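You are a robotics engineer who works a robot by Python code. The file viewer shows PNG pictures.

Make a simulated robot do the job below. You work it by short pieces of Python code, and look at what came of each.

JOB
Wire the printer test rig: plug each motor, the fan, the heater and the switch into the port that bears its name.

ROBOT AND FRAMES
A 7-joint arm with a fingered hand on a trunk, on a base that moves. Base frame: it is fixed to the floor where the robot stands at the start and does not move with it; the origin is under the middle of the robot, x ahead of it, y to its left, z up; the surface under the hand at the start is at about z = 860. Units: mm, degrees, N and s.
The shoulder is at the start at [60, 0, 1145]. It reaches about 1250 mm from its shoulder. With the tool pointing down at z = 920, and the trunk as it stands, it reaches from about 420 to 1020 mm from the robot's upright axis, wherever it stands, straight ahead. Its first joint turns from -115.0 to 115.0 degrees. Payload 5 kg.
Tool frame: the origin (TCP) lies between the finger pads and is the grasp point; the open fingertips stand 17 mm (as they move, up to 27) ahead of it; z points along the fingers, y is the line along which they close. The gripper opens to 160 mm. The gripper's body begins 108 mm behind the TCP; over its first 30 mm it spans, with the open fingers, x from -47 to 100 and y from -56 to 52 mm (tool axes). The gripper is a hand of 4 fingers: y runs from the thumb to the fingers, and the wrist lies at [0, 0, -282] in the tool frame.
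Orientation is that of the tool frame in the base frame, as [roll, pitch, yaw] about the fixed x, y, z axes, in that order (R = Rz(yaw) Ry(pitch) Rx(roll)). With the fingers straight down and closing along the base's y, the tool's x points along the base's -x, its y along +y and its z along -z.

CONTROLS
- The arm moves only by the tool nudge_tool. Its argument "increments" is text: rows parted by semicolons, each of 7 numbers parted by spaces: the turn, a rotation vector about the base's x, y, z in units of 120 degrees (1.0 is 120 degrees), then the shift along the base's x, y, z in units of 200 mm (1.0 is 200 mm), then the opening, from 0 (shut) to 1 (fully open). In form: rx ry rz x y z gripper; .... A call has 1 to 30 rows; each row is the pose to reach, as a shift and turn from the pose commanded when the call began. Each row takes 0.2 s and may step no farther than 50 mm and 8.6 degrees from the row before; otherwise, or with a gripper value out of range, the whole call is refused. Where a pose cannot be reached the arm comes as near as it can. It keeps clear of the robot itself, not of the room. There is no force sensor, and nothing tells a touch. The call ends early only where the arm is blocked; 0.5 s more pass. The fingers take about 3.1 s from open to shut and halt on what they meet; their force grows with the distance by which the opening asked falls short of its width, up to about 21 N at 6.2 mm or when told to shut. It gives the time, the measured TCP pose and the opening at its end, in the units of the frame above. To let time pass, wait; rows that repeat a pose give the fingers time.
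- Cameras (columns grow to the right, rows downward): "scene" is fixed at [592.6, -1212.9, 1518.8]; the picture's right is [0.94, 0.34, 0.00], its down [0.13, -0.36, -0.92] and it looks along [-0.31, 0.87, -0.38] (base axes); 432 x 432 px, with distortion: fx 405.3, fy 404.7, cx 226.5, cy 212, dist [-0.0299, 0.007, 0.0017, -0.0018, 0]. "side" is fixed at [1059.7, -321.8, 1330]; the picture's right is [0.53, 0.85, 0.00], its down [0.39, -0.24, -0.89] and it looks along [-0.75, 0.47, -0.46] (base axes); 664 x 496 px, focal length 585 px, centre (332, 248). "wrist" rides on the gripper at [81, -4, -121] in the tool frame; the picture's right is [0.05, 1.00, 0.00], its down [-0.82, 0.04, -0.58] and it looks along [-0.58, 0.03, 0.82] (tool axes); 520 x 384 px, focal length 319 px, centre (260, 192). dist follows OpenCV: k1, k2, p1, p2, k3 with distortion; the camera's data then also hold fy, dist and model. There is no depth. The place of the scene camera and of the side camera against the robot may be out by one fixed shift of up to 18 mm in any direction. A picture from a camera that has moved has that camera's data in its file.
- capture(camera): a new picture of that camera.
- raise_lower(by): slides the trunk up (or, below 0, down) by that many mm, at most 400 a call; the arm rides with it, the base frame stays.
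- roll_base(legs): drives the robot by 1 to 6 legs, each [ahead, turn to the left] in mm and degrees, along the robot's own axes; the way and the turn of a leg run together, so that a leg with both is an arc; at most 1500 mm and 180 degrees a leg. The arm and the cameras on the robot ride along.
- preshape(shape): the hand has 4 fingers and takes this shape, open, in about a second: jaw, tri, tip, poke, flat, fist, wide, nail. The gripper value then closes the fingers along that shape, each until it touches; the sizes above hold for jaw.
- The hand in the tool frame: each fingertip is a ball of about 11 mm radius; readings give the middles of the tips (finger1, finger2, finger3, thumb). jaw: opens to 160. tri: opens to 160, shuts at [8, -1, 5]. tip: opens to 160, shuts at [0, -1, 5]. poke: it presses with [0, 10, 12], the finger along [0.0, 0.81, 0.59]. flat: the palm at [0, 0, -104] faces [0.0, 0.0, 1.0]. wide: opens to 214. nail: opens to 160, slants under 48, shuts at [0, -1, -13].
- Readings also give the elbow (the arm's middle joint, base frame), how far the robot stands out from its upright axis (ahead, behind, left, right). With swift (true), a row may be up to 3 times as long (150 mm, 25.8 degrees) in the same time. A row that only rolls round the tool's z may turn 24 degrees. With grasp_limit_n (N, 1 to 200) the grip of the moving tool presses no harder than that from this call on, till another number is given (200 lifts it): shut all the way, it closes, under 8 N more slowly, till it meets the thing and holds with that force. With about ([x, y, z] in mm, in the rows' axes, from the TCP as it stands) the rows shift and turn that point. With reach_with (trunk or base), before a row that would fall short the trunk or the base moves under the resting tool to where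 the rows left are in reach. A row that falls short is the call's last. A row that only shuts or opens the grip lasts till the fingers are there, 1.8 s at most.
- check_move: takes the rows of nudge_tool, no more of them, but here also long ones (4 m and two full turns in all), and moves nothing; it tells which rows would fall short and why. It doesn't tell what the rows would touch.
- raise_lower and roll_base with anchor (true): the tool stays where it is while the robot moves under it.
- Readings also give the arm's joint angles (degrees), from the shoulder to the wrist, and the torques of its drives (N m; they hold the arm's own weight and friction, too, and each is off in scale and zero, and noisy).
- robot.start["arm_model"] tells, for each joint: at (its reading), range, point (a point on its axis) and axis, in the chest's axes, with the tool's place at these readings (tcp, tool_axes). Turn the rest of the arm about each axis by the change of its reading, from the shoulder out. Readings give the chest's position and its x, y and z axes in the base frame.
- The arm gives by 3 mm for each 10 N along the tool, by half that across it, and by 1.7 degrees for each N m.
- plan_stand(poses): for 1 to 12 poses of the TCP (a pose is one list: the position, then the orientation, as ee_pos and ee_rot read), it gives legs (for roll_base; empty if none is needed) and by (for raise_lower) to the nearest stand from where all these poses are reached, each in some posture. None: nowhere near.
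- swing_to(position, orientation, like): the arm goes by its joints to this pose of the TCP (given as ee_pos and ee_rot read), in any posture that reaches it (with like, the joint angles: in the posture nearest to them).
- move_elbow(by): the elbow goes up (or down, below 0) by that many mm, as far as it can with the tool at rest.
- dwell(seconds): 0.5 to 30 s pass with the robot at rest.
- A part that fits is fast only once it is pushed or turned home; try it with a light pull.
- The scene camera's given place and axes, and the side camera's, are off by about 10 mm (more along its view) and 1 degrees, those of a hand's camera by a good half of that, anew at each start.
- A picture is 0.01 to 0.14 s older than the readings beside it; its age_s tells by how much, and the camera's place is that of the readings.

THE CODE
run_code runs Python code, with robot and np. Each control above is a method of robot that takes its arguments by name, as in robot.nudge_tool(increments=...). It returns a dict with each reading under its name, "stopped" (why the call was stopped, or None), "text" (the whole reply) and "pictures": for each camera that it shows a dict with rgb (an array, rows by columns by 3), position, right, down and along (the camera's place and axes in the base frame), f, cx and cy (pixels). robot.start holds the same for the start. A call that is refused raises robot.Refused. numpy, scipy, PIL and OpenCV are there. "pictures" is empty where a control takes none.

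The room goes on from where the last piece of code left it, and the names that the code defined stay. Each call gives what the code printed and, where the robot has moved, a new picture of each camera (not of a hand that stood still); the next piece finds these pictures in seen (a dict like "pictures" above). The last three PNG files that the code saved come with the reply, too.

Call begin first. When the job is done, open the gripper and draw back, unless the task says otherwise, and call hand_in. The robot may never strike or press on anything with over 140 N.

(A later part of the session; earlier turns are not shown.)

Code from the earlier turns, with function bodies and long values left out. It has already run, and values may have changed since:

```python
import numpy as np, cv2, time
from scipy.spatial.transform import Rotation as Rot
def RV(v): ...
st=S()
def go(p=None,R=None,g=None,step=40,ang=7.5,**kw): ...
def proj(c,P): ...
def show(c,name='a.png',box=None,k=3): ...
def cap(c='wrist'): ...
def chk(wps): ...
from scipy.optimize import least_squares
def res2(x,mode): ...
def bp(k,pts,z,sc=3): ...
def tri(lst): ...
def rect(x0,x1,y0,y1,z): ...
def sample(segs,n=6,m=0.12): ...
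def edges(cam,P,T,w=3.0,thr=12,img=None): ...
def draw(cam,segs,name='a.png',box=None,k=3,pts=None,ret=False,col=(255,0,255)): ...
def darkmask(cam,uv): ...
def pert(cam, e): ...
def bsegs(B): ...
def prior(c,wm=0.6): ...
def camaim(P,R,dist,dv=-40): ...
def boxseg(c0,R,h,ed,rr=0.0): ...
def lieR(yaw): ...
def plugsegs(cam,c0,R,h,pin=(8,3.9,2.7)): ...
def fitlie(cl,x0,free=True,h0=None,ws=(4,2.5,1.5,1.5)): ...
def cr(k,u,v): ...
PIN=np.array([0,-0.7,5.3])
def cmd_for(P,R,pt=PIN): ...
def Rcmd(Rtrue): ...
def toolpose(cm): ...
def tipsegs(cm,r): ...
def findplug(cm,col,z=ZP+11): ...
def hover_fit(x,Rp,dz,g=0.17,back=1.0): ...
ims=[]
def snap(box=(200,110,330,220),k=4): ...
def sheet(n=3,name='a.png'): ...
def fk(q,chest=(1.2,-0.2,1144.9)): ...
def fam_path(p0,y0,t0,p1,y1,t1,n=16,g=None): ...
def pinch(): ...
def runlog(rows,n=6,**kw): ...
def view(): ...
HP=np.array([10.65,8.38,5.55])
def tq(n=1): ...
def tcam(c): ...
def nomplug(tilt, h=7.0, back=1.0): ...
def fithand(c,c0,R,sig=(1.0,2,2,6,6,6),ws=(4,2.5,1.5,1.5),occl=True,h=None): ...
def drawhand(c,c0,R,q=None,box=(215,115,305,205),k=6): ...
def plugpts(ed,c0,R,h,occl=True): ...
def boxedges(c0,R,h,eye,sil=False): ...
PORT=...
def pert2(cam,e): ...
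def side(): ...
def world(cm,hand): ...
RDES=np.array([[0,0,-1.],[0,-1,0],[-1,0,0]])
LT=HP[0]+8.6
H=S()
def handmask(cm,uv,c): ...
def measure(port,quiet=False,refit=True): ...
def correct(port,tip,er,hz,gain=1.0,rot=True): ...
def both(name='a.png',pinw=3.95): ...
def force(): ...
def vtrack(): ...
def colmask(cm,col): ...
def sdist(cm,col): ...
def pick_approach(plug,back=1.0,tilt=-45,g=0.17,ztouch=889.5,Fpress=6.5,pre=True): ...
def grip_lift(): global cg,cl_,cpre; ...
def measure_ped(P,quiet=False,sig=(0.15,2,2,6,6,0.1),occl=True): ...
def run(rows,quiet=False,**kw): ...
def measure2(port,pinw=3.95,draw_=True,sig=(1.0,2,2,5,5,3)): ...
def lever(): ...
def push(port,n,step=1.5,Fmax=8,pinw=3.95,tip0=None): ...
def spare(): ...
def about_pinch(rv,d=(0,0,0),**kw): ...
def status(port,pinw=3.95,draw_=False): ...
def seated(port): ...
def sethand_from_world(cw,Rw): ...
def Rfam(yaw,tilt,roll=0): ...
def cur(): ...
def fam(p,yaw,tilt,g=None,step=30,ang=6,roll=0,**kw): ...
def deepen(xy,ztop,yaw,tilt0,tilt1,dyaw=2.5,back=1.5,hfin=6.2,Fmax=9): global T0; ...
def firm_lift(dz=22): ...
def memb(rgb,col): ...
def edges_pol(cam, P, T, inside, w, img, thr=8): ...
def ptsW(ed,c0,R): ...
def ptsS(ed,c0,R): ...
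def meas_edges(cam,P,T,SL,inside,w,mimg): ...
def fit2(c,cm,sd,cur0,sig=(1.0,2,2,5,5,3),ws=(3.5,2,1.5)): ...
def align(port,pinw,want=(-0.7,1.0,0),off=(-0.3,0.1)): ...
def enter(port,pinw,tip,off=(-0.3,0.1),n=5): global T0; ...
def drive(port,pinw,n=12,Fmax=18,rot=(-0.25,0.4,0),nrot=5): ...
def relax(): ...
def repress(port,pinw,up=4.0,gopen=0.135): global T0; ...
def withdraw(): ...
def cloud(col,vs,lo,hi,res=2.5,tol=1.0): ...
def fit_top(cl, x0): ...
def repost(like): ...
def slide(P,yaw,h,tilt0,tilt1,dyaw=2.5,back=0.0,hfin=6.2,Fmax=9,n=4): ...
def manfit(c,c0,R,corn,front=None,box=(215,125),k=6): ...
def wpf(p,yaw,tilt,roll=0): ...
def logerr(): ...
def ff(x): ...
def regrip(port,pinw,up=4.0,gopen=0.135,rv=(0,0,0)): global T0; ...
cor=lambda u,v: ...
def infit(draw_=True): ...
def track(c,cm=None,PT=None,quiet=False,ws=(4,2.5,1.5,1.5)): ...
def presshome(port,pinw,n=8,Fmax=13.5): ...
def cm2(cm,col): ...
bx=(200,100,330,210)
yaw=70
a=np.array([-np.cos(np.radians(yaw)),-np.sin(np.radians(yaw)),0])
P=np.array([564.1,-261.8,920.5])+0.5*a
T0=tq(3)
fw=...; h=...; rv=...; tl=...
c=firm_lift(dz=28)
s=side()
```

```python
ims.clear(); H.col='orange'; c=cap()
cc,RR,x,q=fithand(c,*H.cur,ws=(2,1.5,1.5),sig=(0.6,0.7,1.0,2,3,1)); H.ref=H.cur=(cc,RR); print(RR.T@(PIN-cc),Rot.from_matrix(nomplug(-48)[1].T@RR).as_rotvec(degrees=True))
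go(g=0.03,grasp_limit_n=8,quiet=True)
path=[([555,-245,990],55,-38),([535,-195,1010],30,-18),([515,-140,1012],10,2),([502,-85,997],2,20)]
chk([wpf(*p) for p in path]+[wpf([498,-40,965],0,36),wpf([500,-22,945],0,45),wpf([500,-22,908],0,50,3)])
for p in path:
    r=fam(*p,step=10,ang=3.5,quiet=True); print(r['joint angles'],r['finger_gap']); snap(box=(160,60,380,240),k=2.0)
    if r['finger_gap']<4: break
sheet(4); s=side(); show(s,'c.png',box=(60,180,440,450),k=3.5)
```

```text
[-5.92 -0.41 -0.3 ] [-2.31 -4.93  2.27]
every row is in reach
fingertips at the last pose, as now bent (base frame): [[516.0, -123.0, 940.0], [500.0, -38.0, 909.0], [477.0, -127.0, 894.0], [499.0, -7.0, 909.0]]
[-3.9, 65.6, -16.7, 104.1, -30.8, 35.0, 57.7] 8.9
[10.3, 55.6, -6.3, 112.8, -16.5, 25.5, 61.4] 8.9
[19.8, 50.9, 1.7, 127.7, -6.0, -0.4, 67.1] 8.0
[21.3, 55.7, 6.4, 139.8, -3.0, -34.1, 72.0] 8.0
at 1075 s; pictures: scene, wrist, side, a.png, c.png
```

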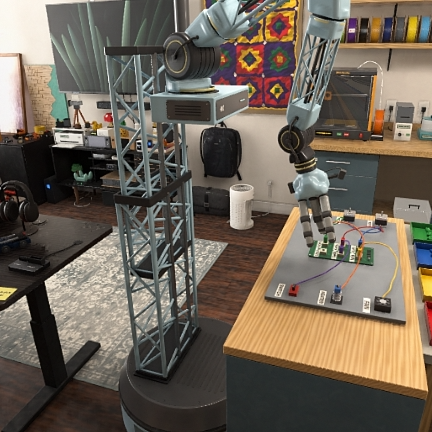

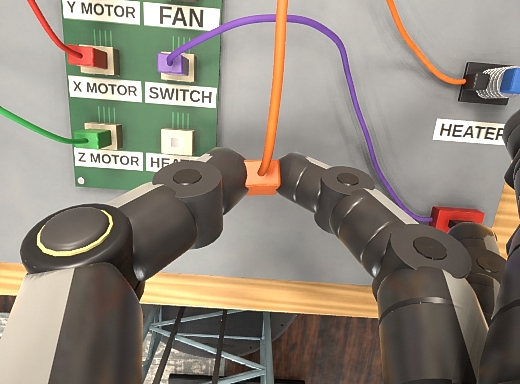

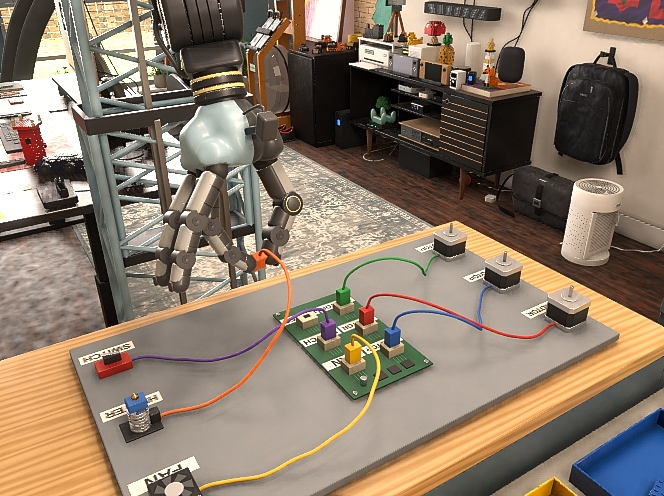

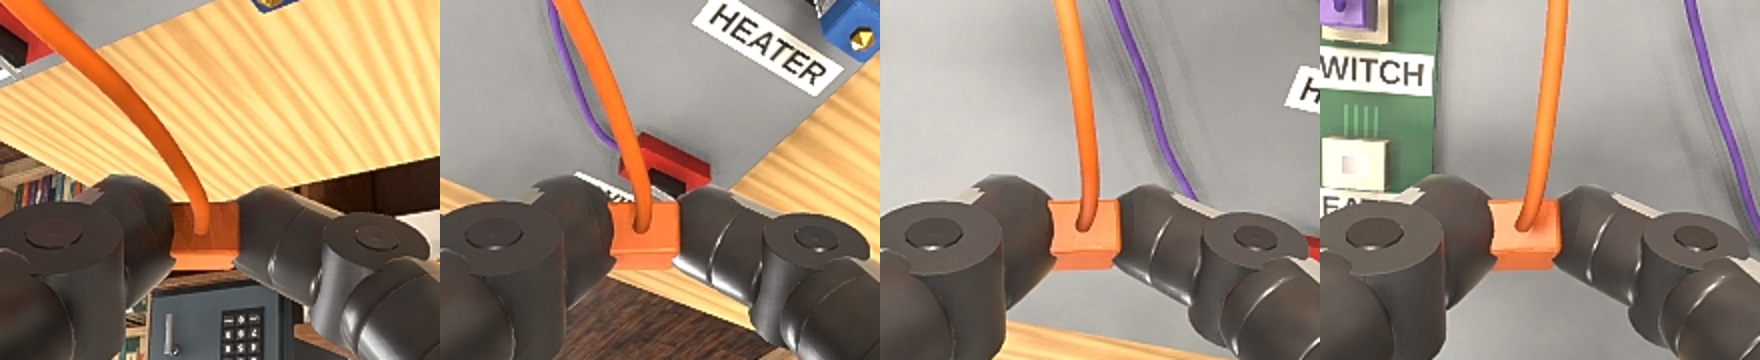

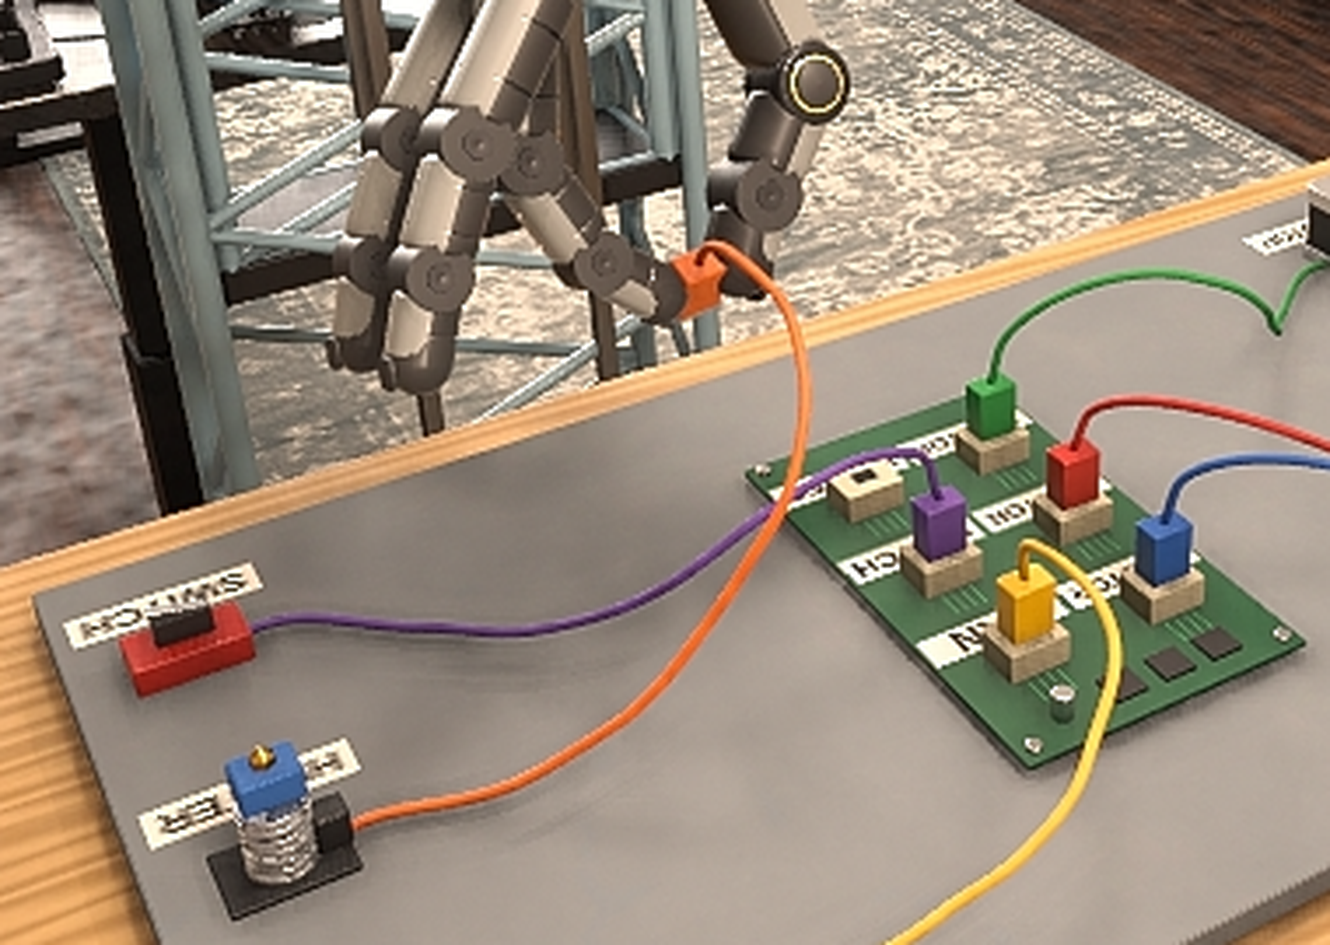

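```python
ims.clear()
for p in [([498,-48,972],0,33),([498,-28,955],0,42),([500,-22,944],0,46)]:
    r=fam(*p,step=8,ang=3,quiet=True); print(r['joint angles'],r['finger_gap'])
tip,er=measure2('H',3.95,sig=(2.5,2,2,5,6,4)); tip,er=measure2('H',3.95,draw_=False); print(spare()); sheet(2)
s=side(); show(s,'c.png',box=(90,200,440,450),k=4)
```

```text
[20.6, 67.5, 8.6, 142.9, -2.8, -61.9, 72.4] 8.1
[19.8, 76.7, 8.7, 141.8, -5.5, -78.4, 72.2] 8.1
[19.4, 81.2, 8.6, 140.1, -6.9, -85.1, 71.7] 7.9
tip [-1.99 -0.18 26.29] ang [2.73 4.91 4.78] | inhand [-0.84 -0.55 -0.14] [-2.64 -4.04 -5.3 ] | tool-cmd [ 0.51 -0.55  2.22]
tip [-1.99  0.01 26.1 ] ang [3.14 5.06 4.57] | inhand [-0.65 -0.59 -0.16] [-2.44 -4.2  -5.74] | tool-cmd [ 0.54 -0.52  2.2 ]
[ 474.9  -129.9   929.51]
at 1080 s; pictures: scene, wrist, side, a.png, c.png
```

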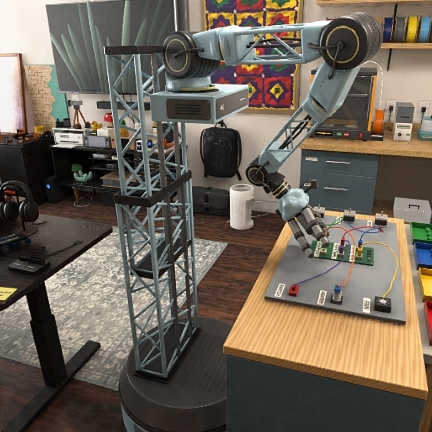

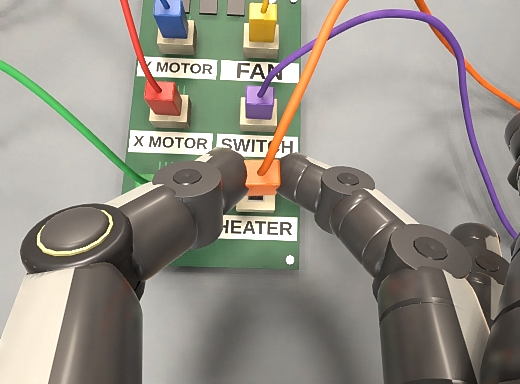

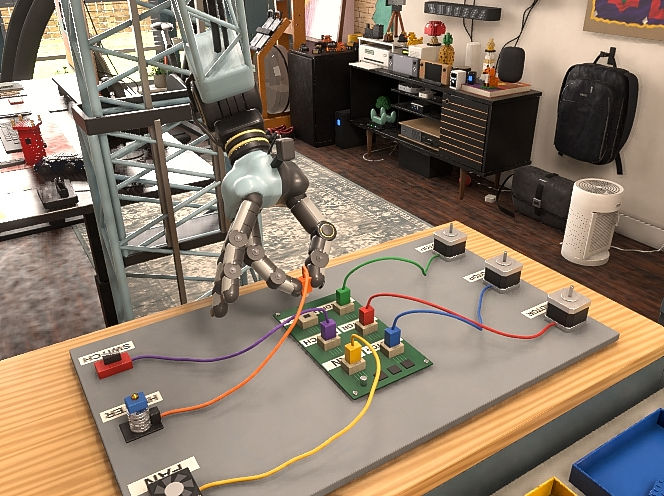

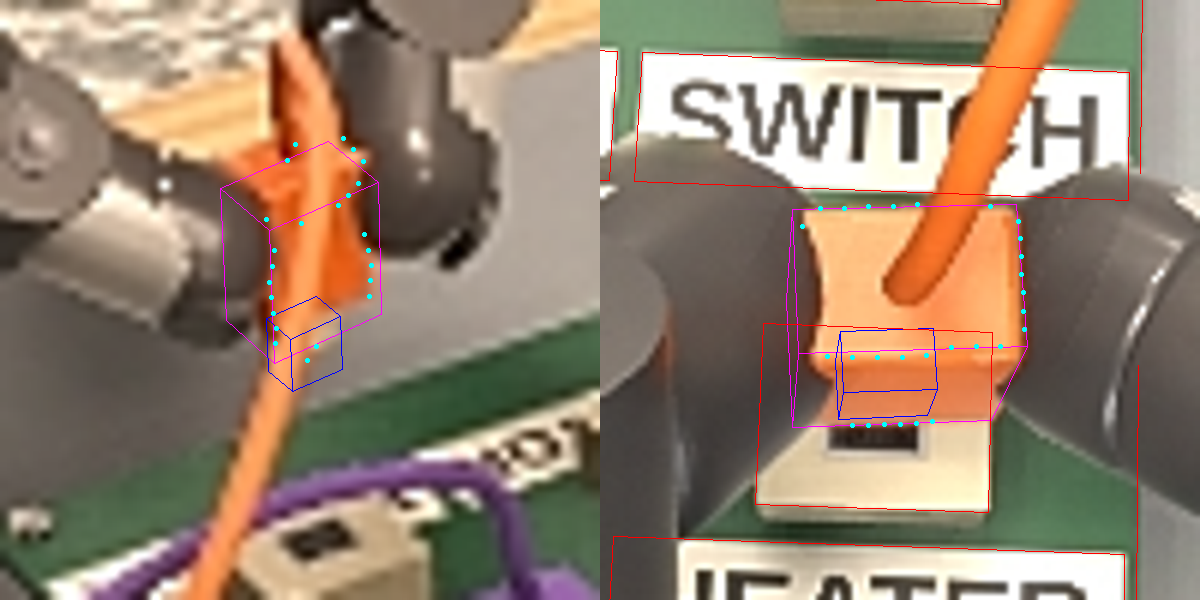

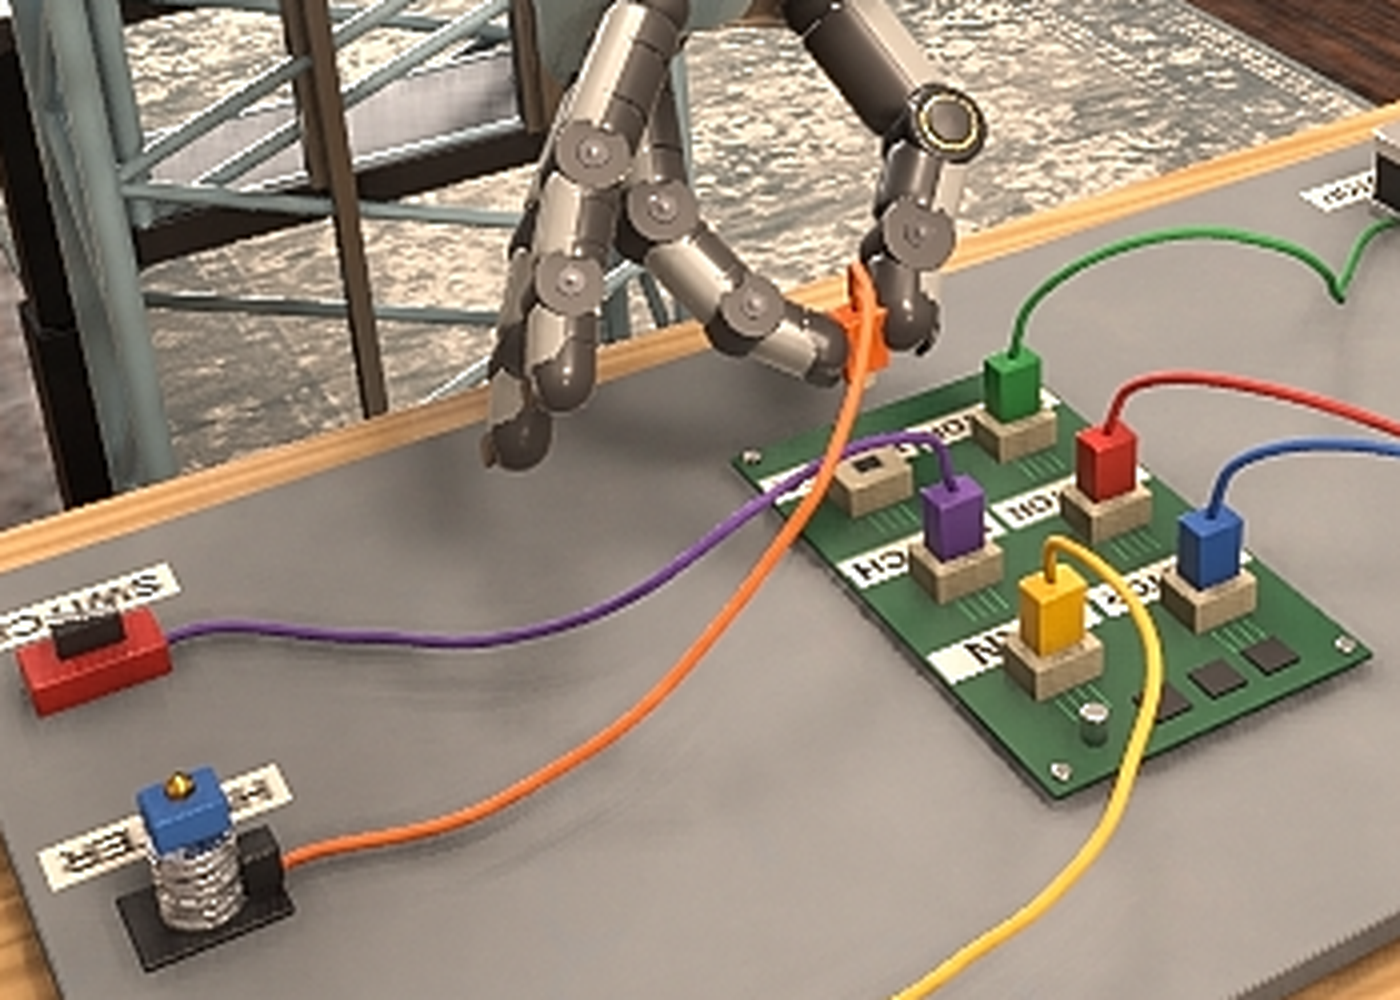

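```python
ims.clear(); sd=side(); c=cap(); cm=track(c,quiet=True)
cw,Rw=world(cm,H.cur); u,v=proj(sd,cw).astype(int); print(u,v)
ims.append(draw(sd,[],box=(u-20,v-22,u+20,v+18),k=20,ret=True)); ims.append(draw(cm,[],box=(235,145,295,205),k=800/60,ret=True)); sheet(2)
```

```text
305 287
at 1080 s; pictures: a.png
```

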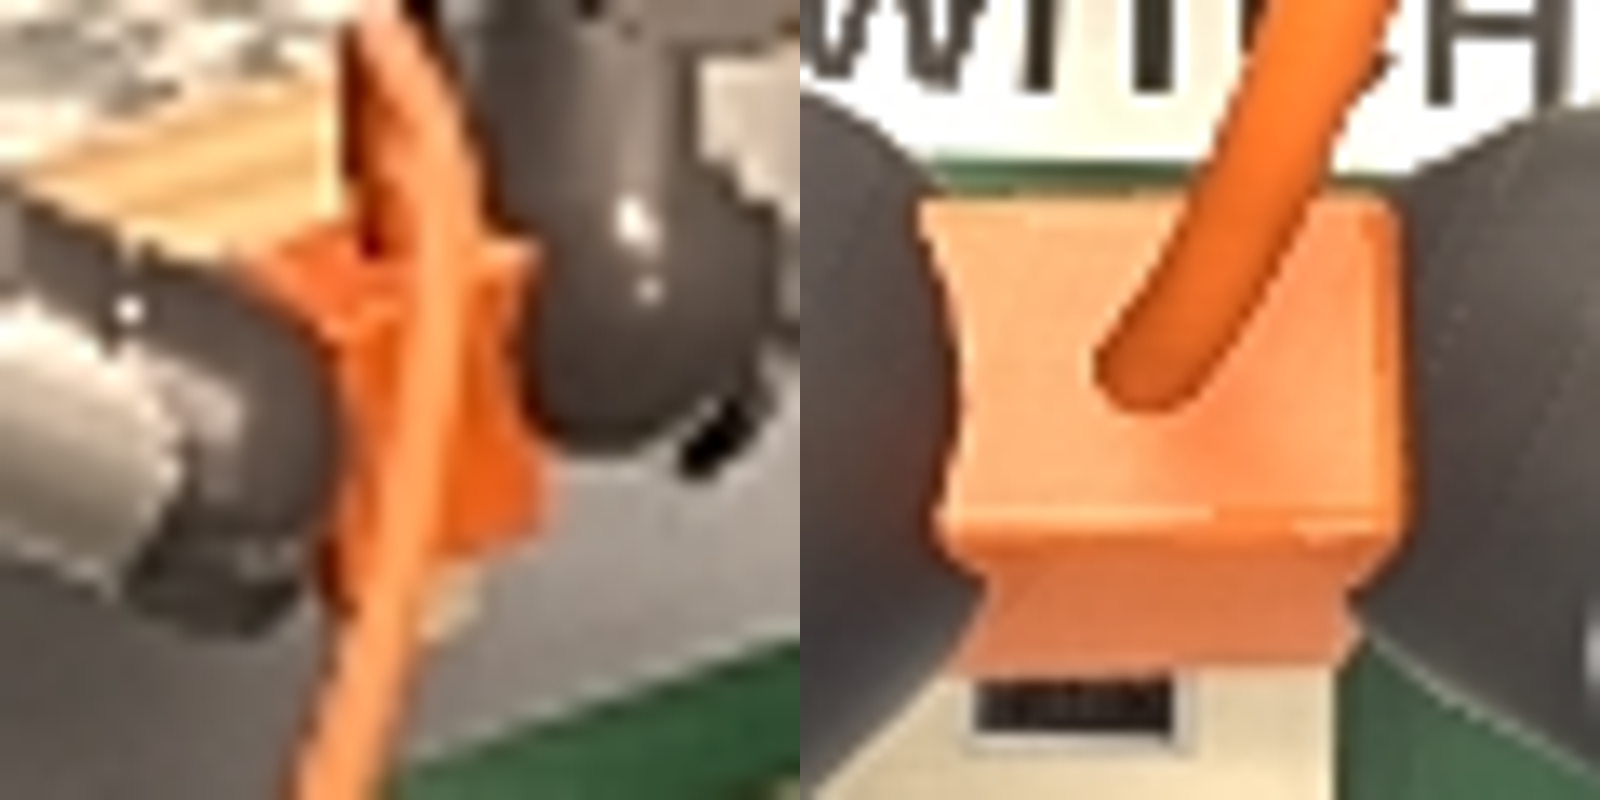

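```python
def jointfit(cm,sd,cur0,sp,wp,wl):
    c0,R=cur0; pose=lambda x:(c0+R@x[:3],R@RV(x[3:]))
    def ff(x):
        cw,Rw=world(cm,pose(x)); W=lambda L:cw+Rw@(np.array(L)*HP); r=[]
        for L,uv in sp: r+=list((proj(sd,W(L)[None])[0]-uv)/0.5)
        for L,uv in wp: r+=list((proj(cm,W(L)[None])[0]-uv)/0.5)
        for L1,L2,uv in wl:
            e=proj(cm,np.array([W(L1),W(L2)])); d=e[1]-e[0]; n=np.array([-d[1],d[0]])/np.linalg.norm(d); r.append((uv-e[0])@n/0.4)
        return np.r_[r,x/np.array([5,3,3,8,8,8])]
    so=least_squares(ff,np.zeros(6)); print(so.fun[:-6].round(1)); return pose(so.x)
S_=lambda a,b:np.array([285+a/20,265+b/20]); W_=lambda a,b:np.array([235+(a-800)*60/800,145+b*60/800])
cur1=jointfit(cm,sd,H.cur,[((-1,1,1),S_(232,268)),((-1,1,-1),S_(335,335)),((-1,-1,-1),S_(545,250)),((1,-1,-1),S_(545,530))],
  [((-1,1,-1),W_(1403,196)),((-1,1,1),W_(1410,535)),((1,1,1),W_(1337,665))],
  [((-1,-1,-1),(-1,1,-1),W_(925,200)),((-1,-1,1),(-1,1,1),W_(950,545)),((1,-1,1),(1,1,1),W_(960,678))])
H.ref=H.cur=cur1; cw,Rw=world(cm,cur1); tip=cw+Rw[:,0]*LT; er=Rot.from_matrix(Rw@RDES.T).as_rotvec(degrees=True); print(tip-PORT['H'],er,cur1[1].T@(PIN-cur1[0]))
ims.clear(); ims.append(draw(sd,plugsegs(sd,cw,Rw,HP,(8.6,3.95,2.7)),box=(u-20,v-22,u+20,v+18),k=15,ret=True)); ims.append(draw(cm,plugsegs(cm,cw,Rw,HP,(8.6,3.95,2.7)),box=(235,145,295,205),k=10,ret=True))
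t2,e2=measure2('H',3.95,sig=(0.4,0.4,0.4,1.5,2,1.5)); sheet(2)
```

```text
[ 0.  -0.6 -0.7  0.4  0.2  0.1  1.4 -0.4 -0.7  0.9  0.6 -0.6  0.5  0.4 -1.3  1.2  0.6]
[-1.87 -0.29 29.45] [1.85 2.03 3.56] [-1.88  0.04 -1.05]
tip [-2.3  -0.15 29.59] ang [2.1  3.62 4.38] | inhand [-0.   -0.09 -0.08] [-0.8  -1.56 -0.28] | tool-cmd [ 0.58 -0.53  2.32]
at 1081 s; pictures: scene, wrist, side, a.png
```

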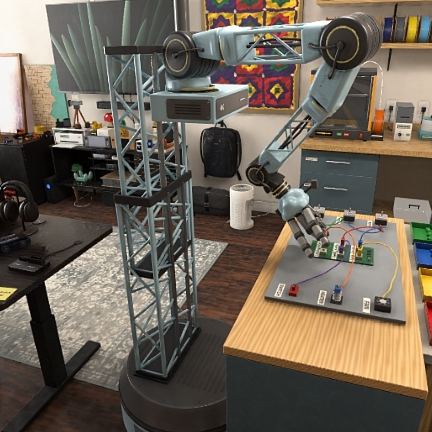

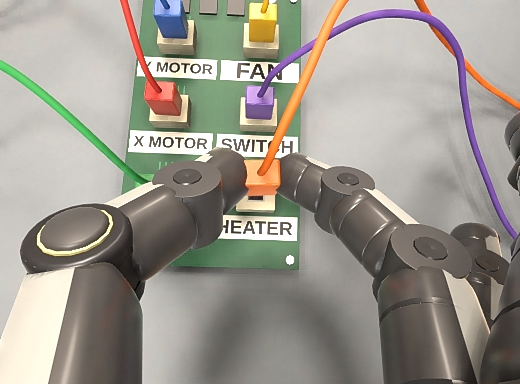

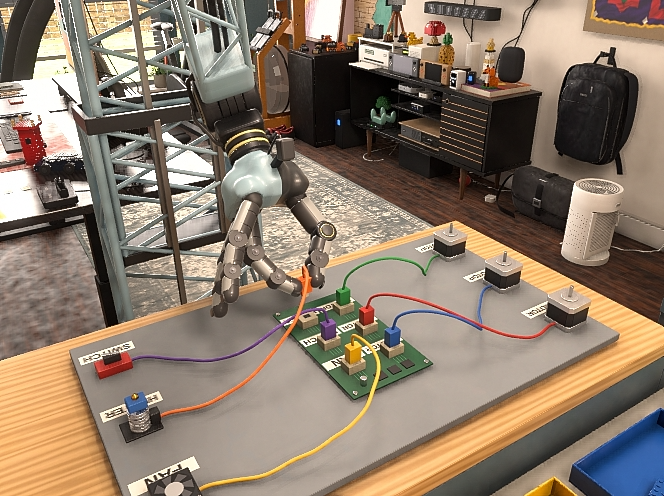

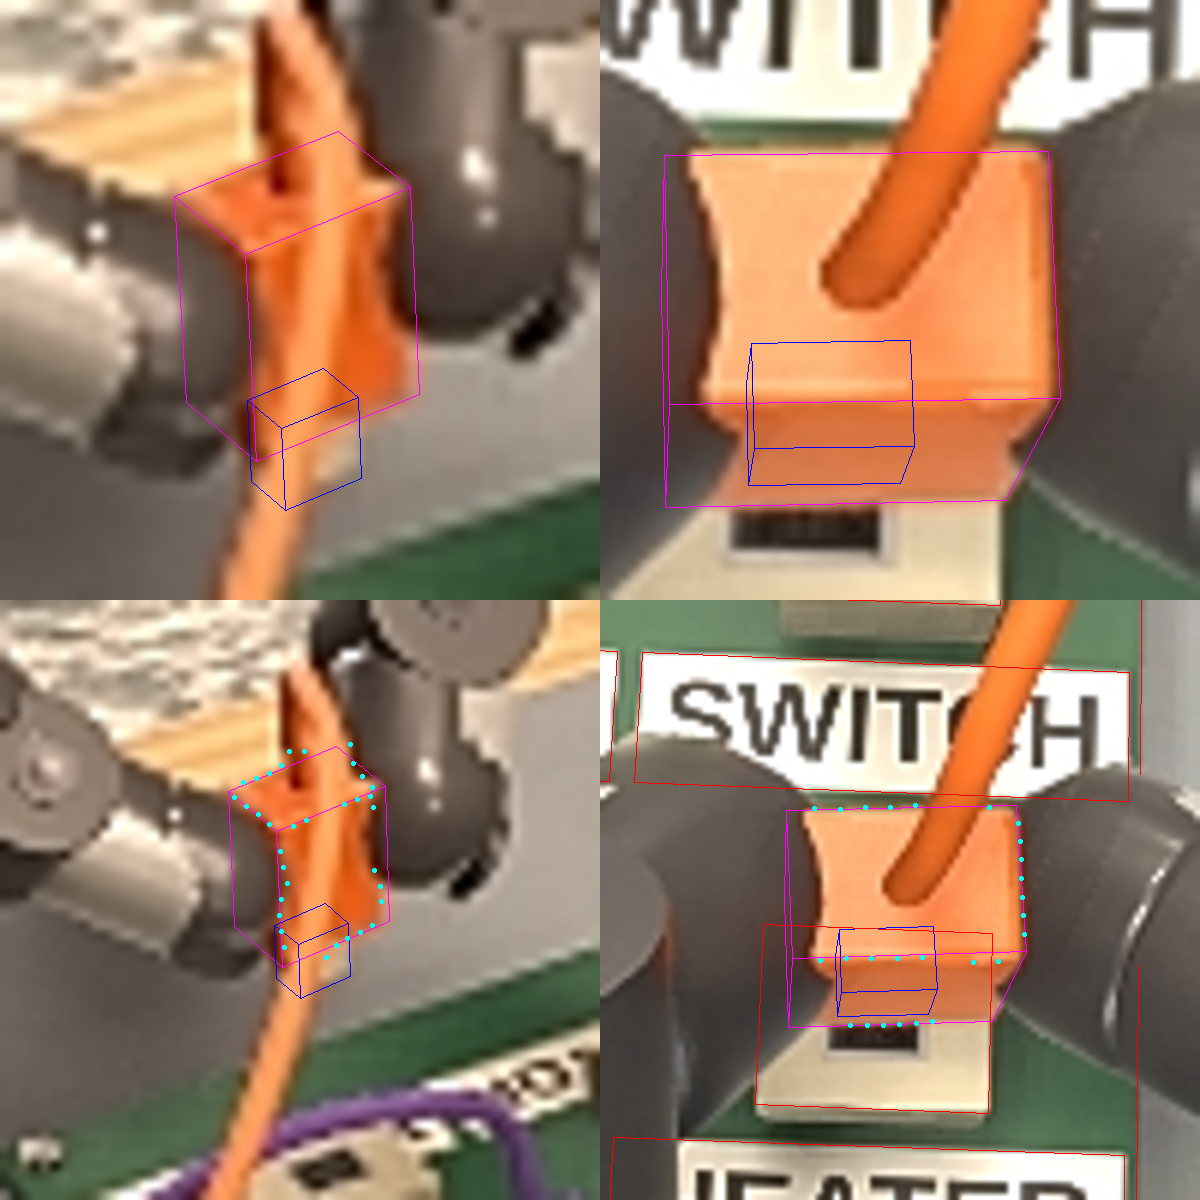

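```python
ims.clear(); SG=(0.3,0.3,0.3,1.0,1.5,1.0); o=np.array([-0.3,0.1,0])
tip,er=measure2('H',3.95,draw_=False,sig=SG)
correct('H',tip-o,er-np.array([0.3,0.3,0]),17); tip,er=measure2('H',3.95,draw_=False,sig=SG)
correct('H',tip-o,er-np.array([0.3,0.3,0]),9,gain=0.9); tip,er=measure2('H',3.95,sig=SG)
correct('H',tip-o,er,3.0,rot=False,gain=0.9); tip,er=measure2('H',3.95,sig=SG); print(spare(),cur(),st.last['joint angles']); sheet(2)
s=side(); show(s,'c.png',box=(270,275,350,345),k=12)
```

```text
tip [-2.37 -0.19 29.63] ang [2.08 3.92 4.78] | inhand [-0.07 -0.06 -0.12] [-1.2  -1.87 -0.25] | tool-cmd [ 0.57 -0.53  2.29]
tip [ 0.14 -0.27 18.04] ang [0.42 0.57 0.18] | inhand [-0.31 -0.1  -0.04] [-1.45 -2.13 -0.1 ] | tool-cmd [ 1.18 -1.02  3.11]
tip [-0.74  0.52  9.02] ang [-0.63  0.67 -0.27] | inhand [-0.15  0.04 -0.1 ] [-1.02 -2.36  0.46] | tool-cmd [ 0.75 -0.07  2.39]
tip [-0.11 -0.48  3.75] ang [-0.33  0.79 -0.  ] | inhand [-0.13  0.01 -0.14] [-1.29 -2.41  0.15] | tool-cmd [ 0.99 -0.82  2.56]
[ 467.94 -127.43  905.64] (array([500.63, -21.19, 917.92]), np.float64(-5.001366743010134), np.float64(49.95083419452888), np.float64(1.6887378386751806)) [18.9, 87.8, 10.8, 136.5, -2.1, -92.8, 71.4]
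at 1085 s; pictures: scene, wrist, side, a.png, c.png
```

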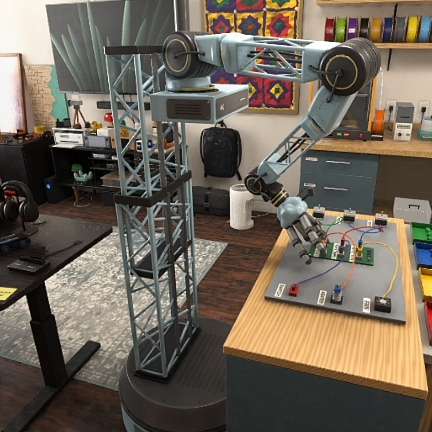

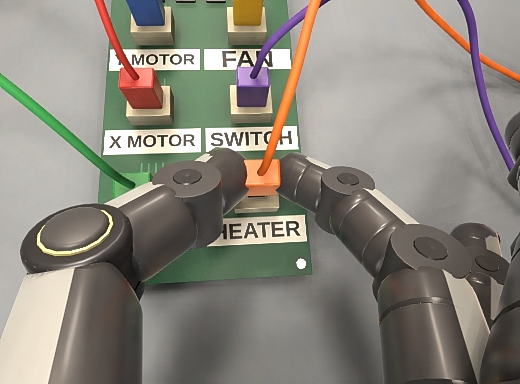

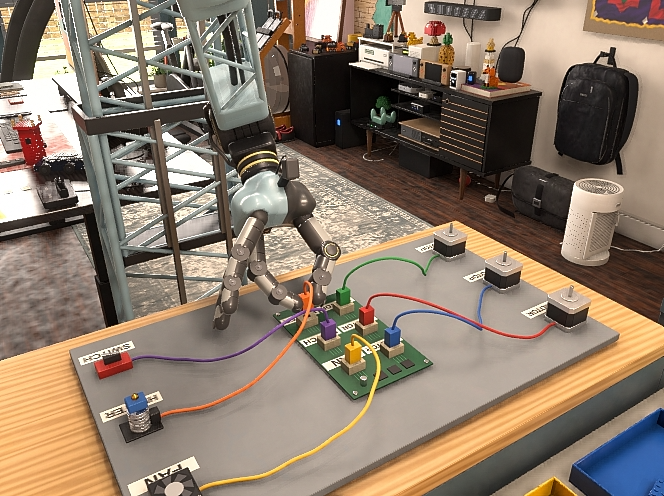

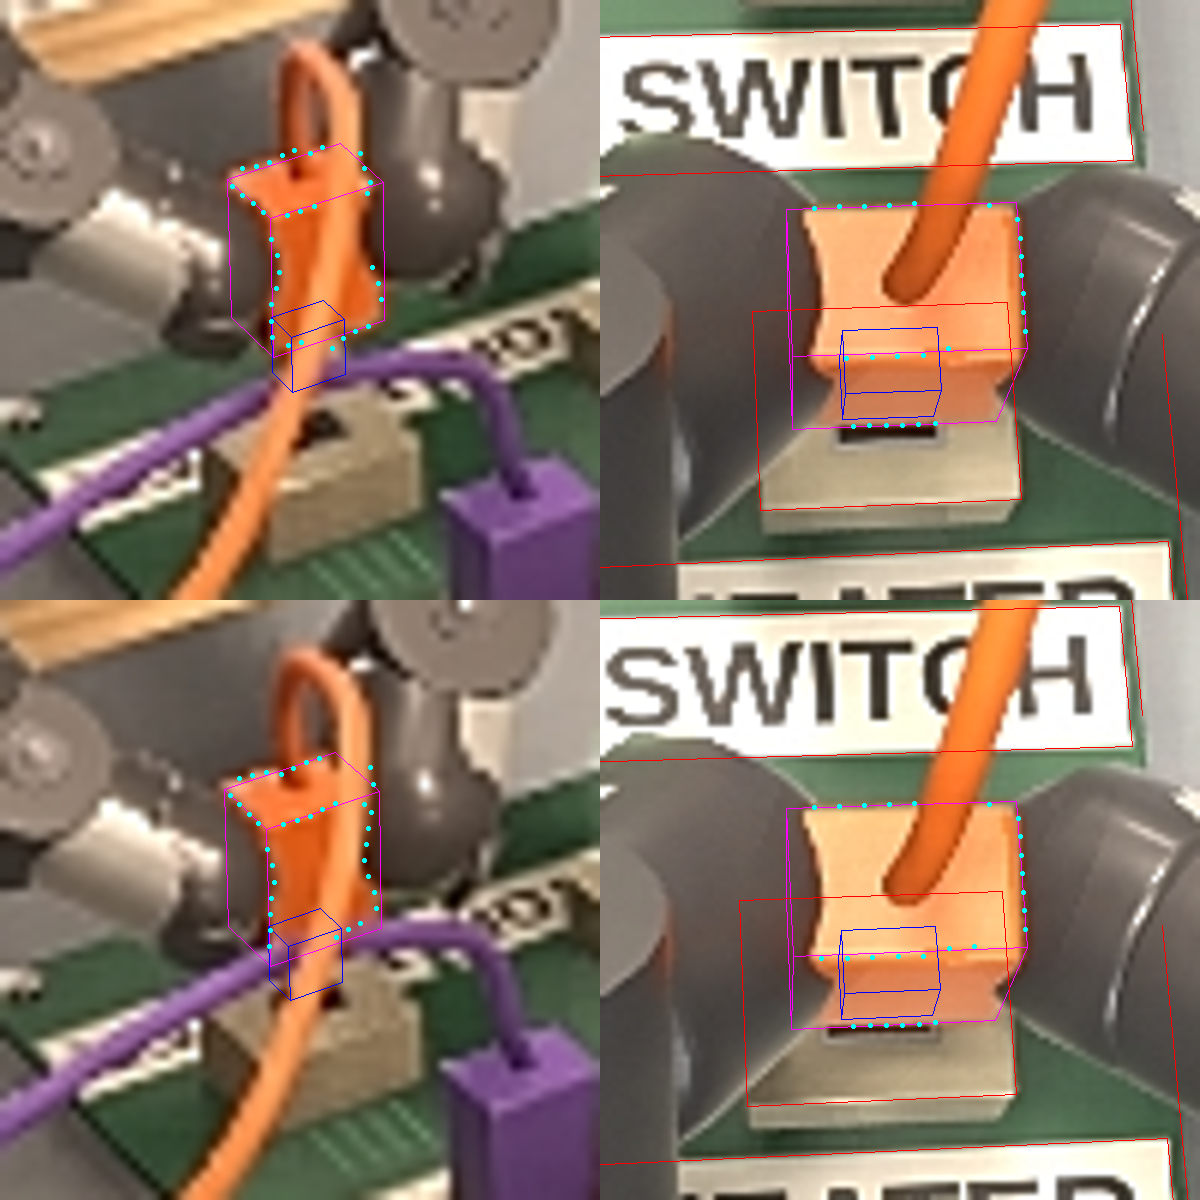

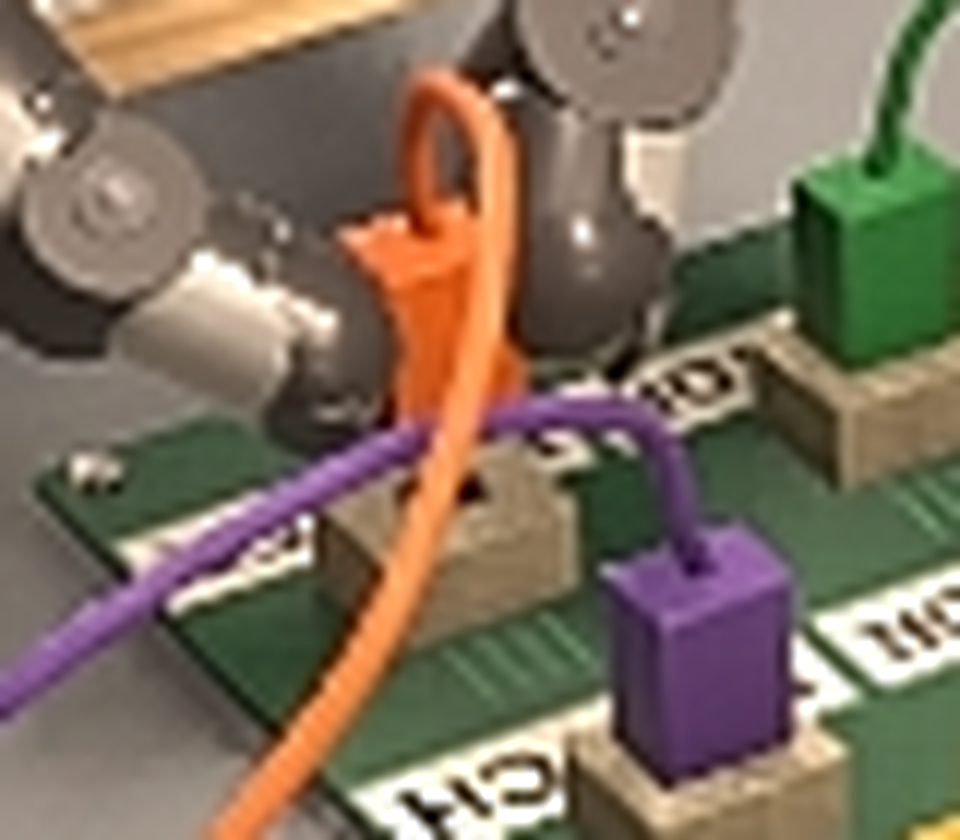

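```python
ims.clear(); measure2.__defaults__=(3.95,True,(0.5,0.4,0.4,1.0,2.0,1.0))
tip,er,F=enter('H',3.95,tip,off=(-0.35,0.0),n=8)
tip,er=measure2('H',3.95); sheet(2)
s=side(); show(s,'c.png',box=(270,275,350,345),k=12)
```

```text
tip [-0.14  0.32  1.45] ang [-0.58  0.35 -0.09] | inhand [ 0.05  0.09 -0.22] [-1.22 -1.95  0.42] | tool-cmd [ 0.85 -0.1   1.64]
      tq [-0.16  0.04 -0.24] F 0.2 gap 7.9 spare z 903.5
tip [-0.37 -0.43  0.54] ang [ 0.    1.65 -0.32] | inhand [-0.21  0.21 -0.06] [-0.95 -3.34 -0.1 ] | tool-cmd [ 1.32 -0.78  1.67]
      tq [ 0.19 -0.07 -0.08] F -0.3 gap 8.5 spare z 902.2
tip [-0.5   1.23  0.88] ang [ 4.54  0.55 -0.58] | inhand [-0.54 -0.58 -0.06] [-0.61 -2.31 -4.63] | tool-cmd [ 0.8  -1.65  2.82]
      tq [ 0.52 -0.08  0.06] F -0.3 gap 8.5 spare z 902.1
tip [-0.33  0.87 -0.12] ang [ 4.74  0.8  -0.72] | inhand [-0.49 -0.79  0.  ] [-0.46 -2.58 -4.8 ] | tool-cmd [ 1.02 -1.79  3.07]
      tq [ 0.45  0.02 -0.04] F 0.1 gap 8.8 spare z 901.1
tip [-0.41  0.95 -0.68] ang [ 4.37  0.72 -0.94] | inhand [-0.78 -0.75  0.08] [-0.24 -2.54 -4.41] | tool-cmd [ 0.99 -1.54  3.42]
      tq [ 0.49  0.26 -0.05] F 1.2 gap 8.4 spare z 900.2
tip [-0.42  1.38 -1.5 ] ang [ 4.68 -0.44 -0.83] | inhand [-1.03 -0.49  0.27] [-0.38 -1.32 -4.81] | tool-cmd [ 0.81 -0.95  3.56]
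      tq [0.17 0.63 0.01] F 2.9 gap 9.0 spare z 899.1
tip [-0.43  1.63 -1.96] ang [ 5.16 -0.37 -0.73] | inhand [-1.29 -0.57  0.29] [-0.47 -1.4  -5.26] | tool-cmd [ 0.85 -0.95  4.03]
      tq [0.48 1.01 0.02] F 4.6 gap 9.1 spare z 894.4
tip [-0.49  1.75 -1.8 ] ang [ 5.43 -0.06 -0.69] | inhand [-1.43 -0.59  0.29] [-0.52 -1.67 -5.53] | tool-cmd [ 0.9  -0.94  4.04]
at 1099 s; pictures: scene, wrist, side, a.png, c.png
```

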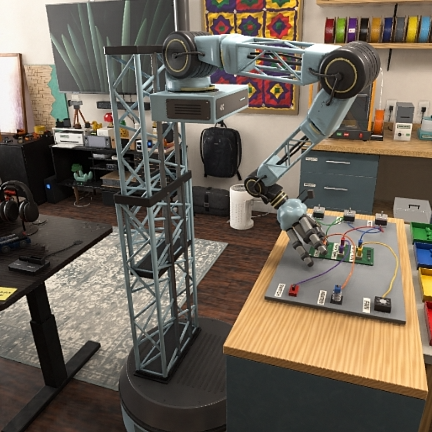

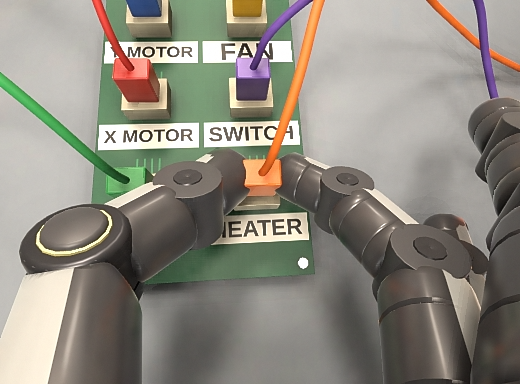

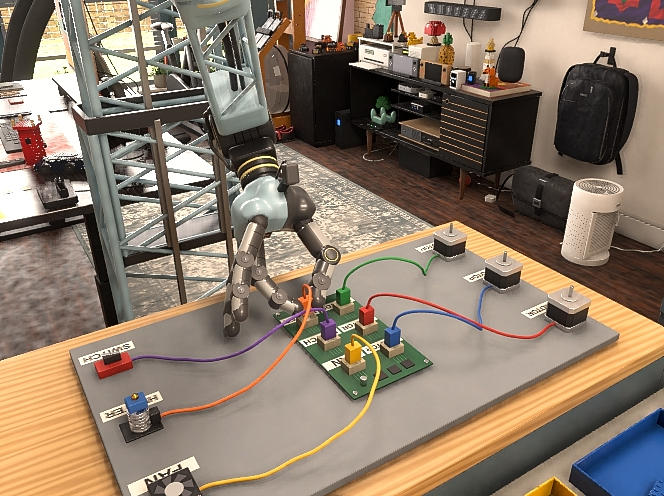

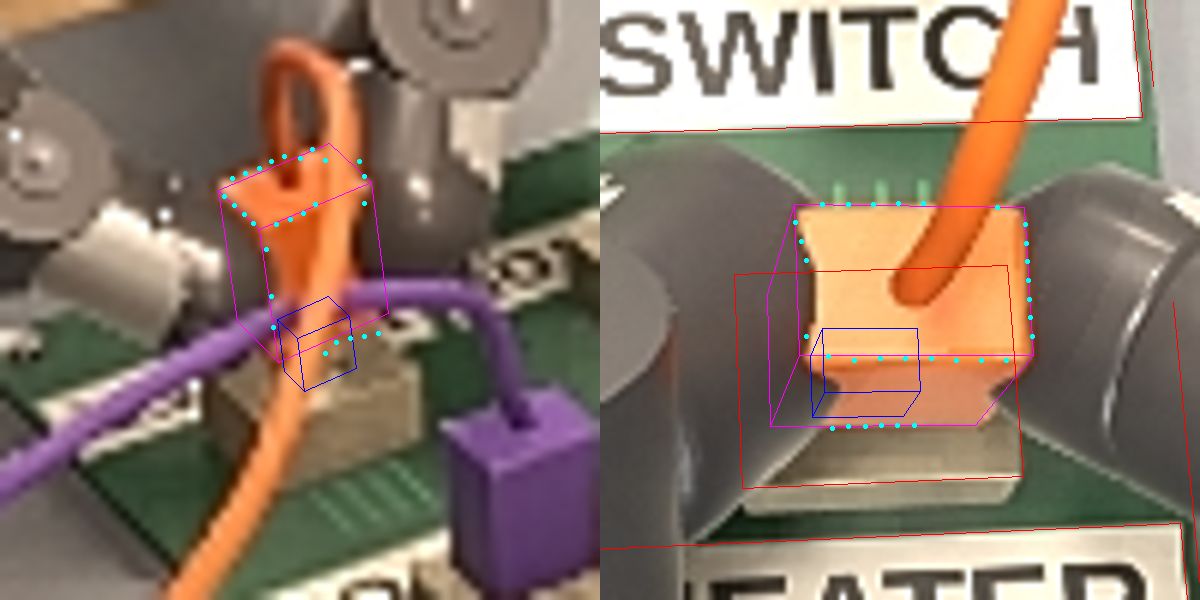

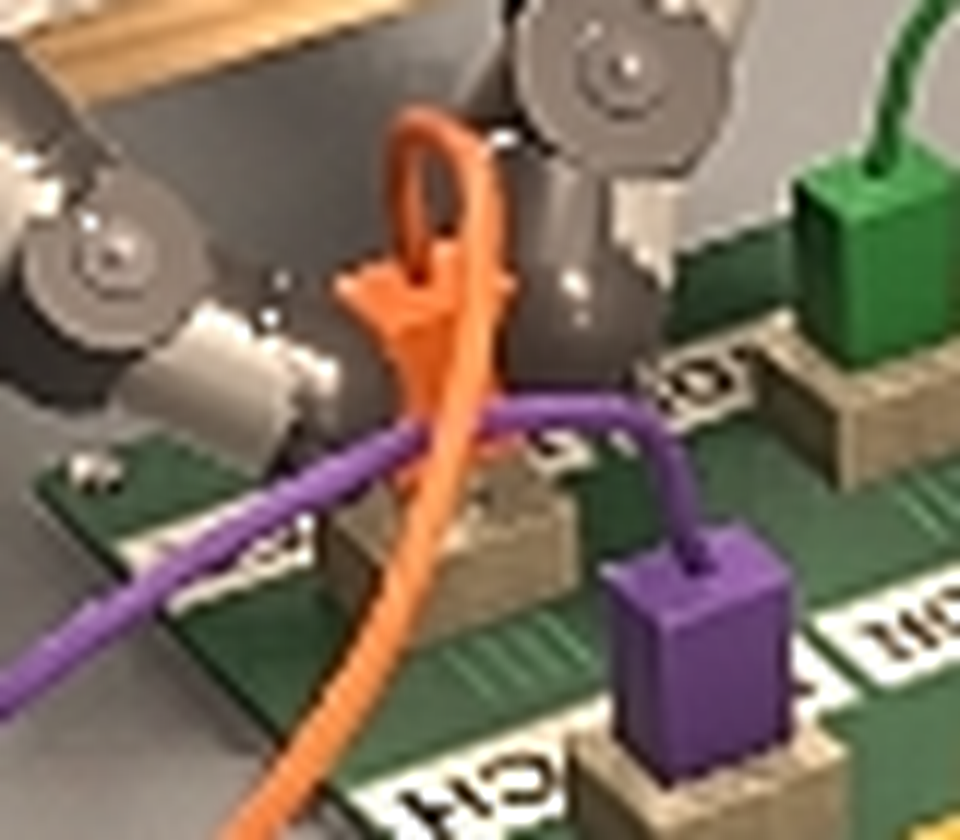

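```python
ims.clear()
H.cur=(H.cur[0]+H.cur[1]@np.array([0,0.5,0]),H.cur[1]@RV([0,0,3.5])); measure2.__defaults__=(3.95,True,(0.5,0.4,0.4,0.6,1.5,0.3))
go(g=0.03,grasp_limit_n=20,quiet=True); tip,er,F=status('H',3.95)
for k in range(7):
    top=H.cw-H.Rw[:,0]*HP[0]-PORT['H']; dx=-np.clip((top[0]+0.3)*0.4,-0.4,0.4); dy=-np.clip((top[1]+0.1)*0.4,-0.4,0.4)
    about_pinch([-0.5 if k<3 else 0,0,0],[dx,dy,-1.3]); tip,er,F=status('H',3.95); print('      top',top)
    if F>13 or (tip-PORT['H'])[2]<-7.6 or st.last['finger_gap']<5: break
tip,er=measure2('H',3.95); sheet(2); print(spare())
s=side(); show(s,'c.png',box=(200,255,360,365),k=7)
```

```text
tip [-0.41  0.14 -2.12] ang [ 2.03 -0.67 -0.74] | inhand [-1.26 -0.09  0.39] [-0.52 -1.05 -2.16] | tool-cmd [ 0.89 -0.92  3.97]
      tq [ 0.32  1.04 -0.08] F 4.8 gap 9.0 spare z 895.0
tip [-0.38  0.17 -2.65] ang [ 1.44  1.98 -0.91] | inhand [-1.29 -0.02  0.46] [-0.38 -4.04 -2.17] | tool-cmd [ 1.67 -0.94  4.69]
      tq [ 0.31  1.06 -0.02] F 4.8 gap 9.0 spare z 895.3
      top [-0.77 -0.92 27.76]
tip [-0.47  0.37 -4.07] ang [ 1.36  0.14 -1.09] | inhand [-1.6  -0.03  0.53] [-0.21 -1.88 -2.16] | tool-cmd [ 1.45 -0.94  4.28]
      tq [ 0.49  1.44 -0.22] F 6.6 gap 9.4 spare z 893.8
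      top [ 0.65 -0.6  27.22]
tip [-0.51  0.23 -4.19] ang [ 0.91 -1.07 -1.17] | inhand [-1.71 -0.08  0.48] [-0.15 -1.01 -2.17] | tool-cmd [ 0.88 -1.08  5.34]
      tq [ 0.69  1.69 -0.23] F 7.7 gap 9.3 spare z 894.2
      top [-0.4  -0.35 25.82]
tip [-0.5   0.27 -5.19] ang [ 0.74 -0.54 -1.16] | inhand [-2.03  0.08  0.48] [-0.18 -1.28 -2.2 ] | tool-cmd [ 0.8  -0.87  5.33]
      tq [ 0.53  1.86 -0.07] F 8.5 gap 9.3 spare z 893.3
      top [-1.07 -0.24 25.7 ]
tip [-0.46  0.33 -6.57] ang [ 0.72  0.33 -1.16] | inhand [-2.06  0.1   0.51] [-0.24 -2.11 -2.23] | tool-cmd [ 0.97 -0.8   5.22]
      tq [ 0.54  1.65 -0.1 ] F 7.5 gap 9.3 spare z 892.0
      top [-0.78 -0.12 24.71]
tip [-0.46  0.23 -7.56] ang [ 0.81 -0.12 -1.11] | inhand [-1.97  0.09  0.45] [-0.27 -1.69 -2.29] | tool-cmd [ 0.76 -0.91  5.61]
      tq [0.7  1.81 0.03] F 8.2 gap 9.3 spare z 891.0
      top [-0.29 -0.05 23.33]
tip [-0.58  0.46 -7.76] ang [ 0.78 -0.13 -1.1 ] | inhand [-2.26  0.08  0.45] [-0.31 -1.8  -2.33] | tool-cmd [ 0.54 -0.72  6.43]
      tq [ 0.26  2.5  -0.1 ] F 11.4 gap 9.5 spare z 890.6
      top [-0.53 -0.19 22.33]
tip [-0.64  0.5  -7.69] ang [ 0.79  0.11 -1.01] | inhand [-2.33  0.07  0.46] [-0.4  -2.03 -2.36] | tool-cmd [ 0.57 -0.69  6.44]
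[ 472.67 -115.95  890.66]
at 1112 s; pictures: scene, wrist, side, a.png, c.png
```

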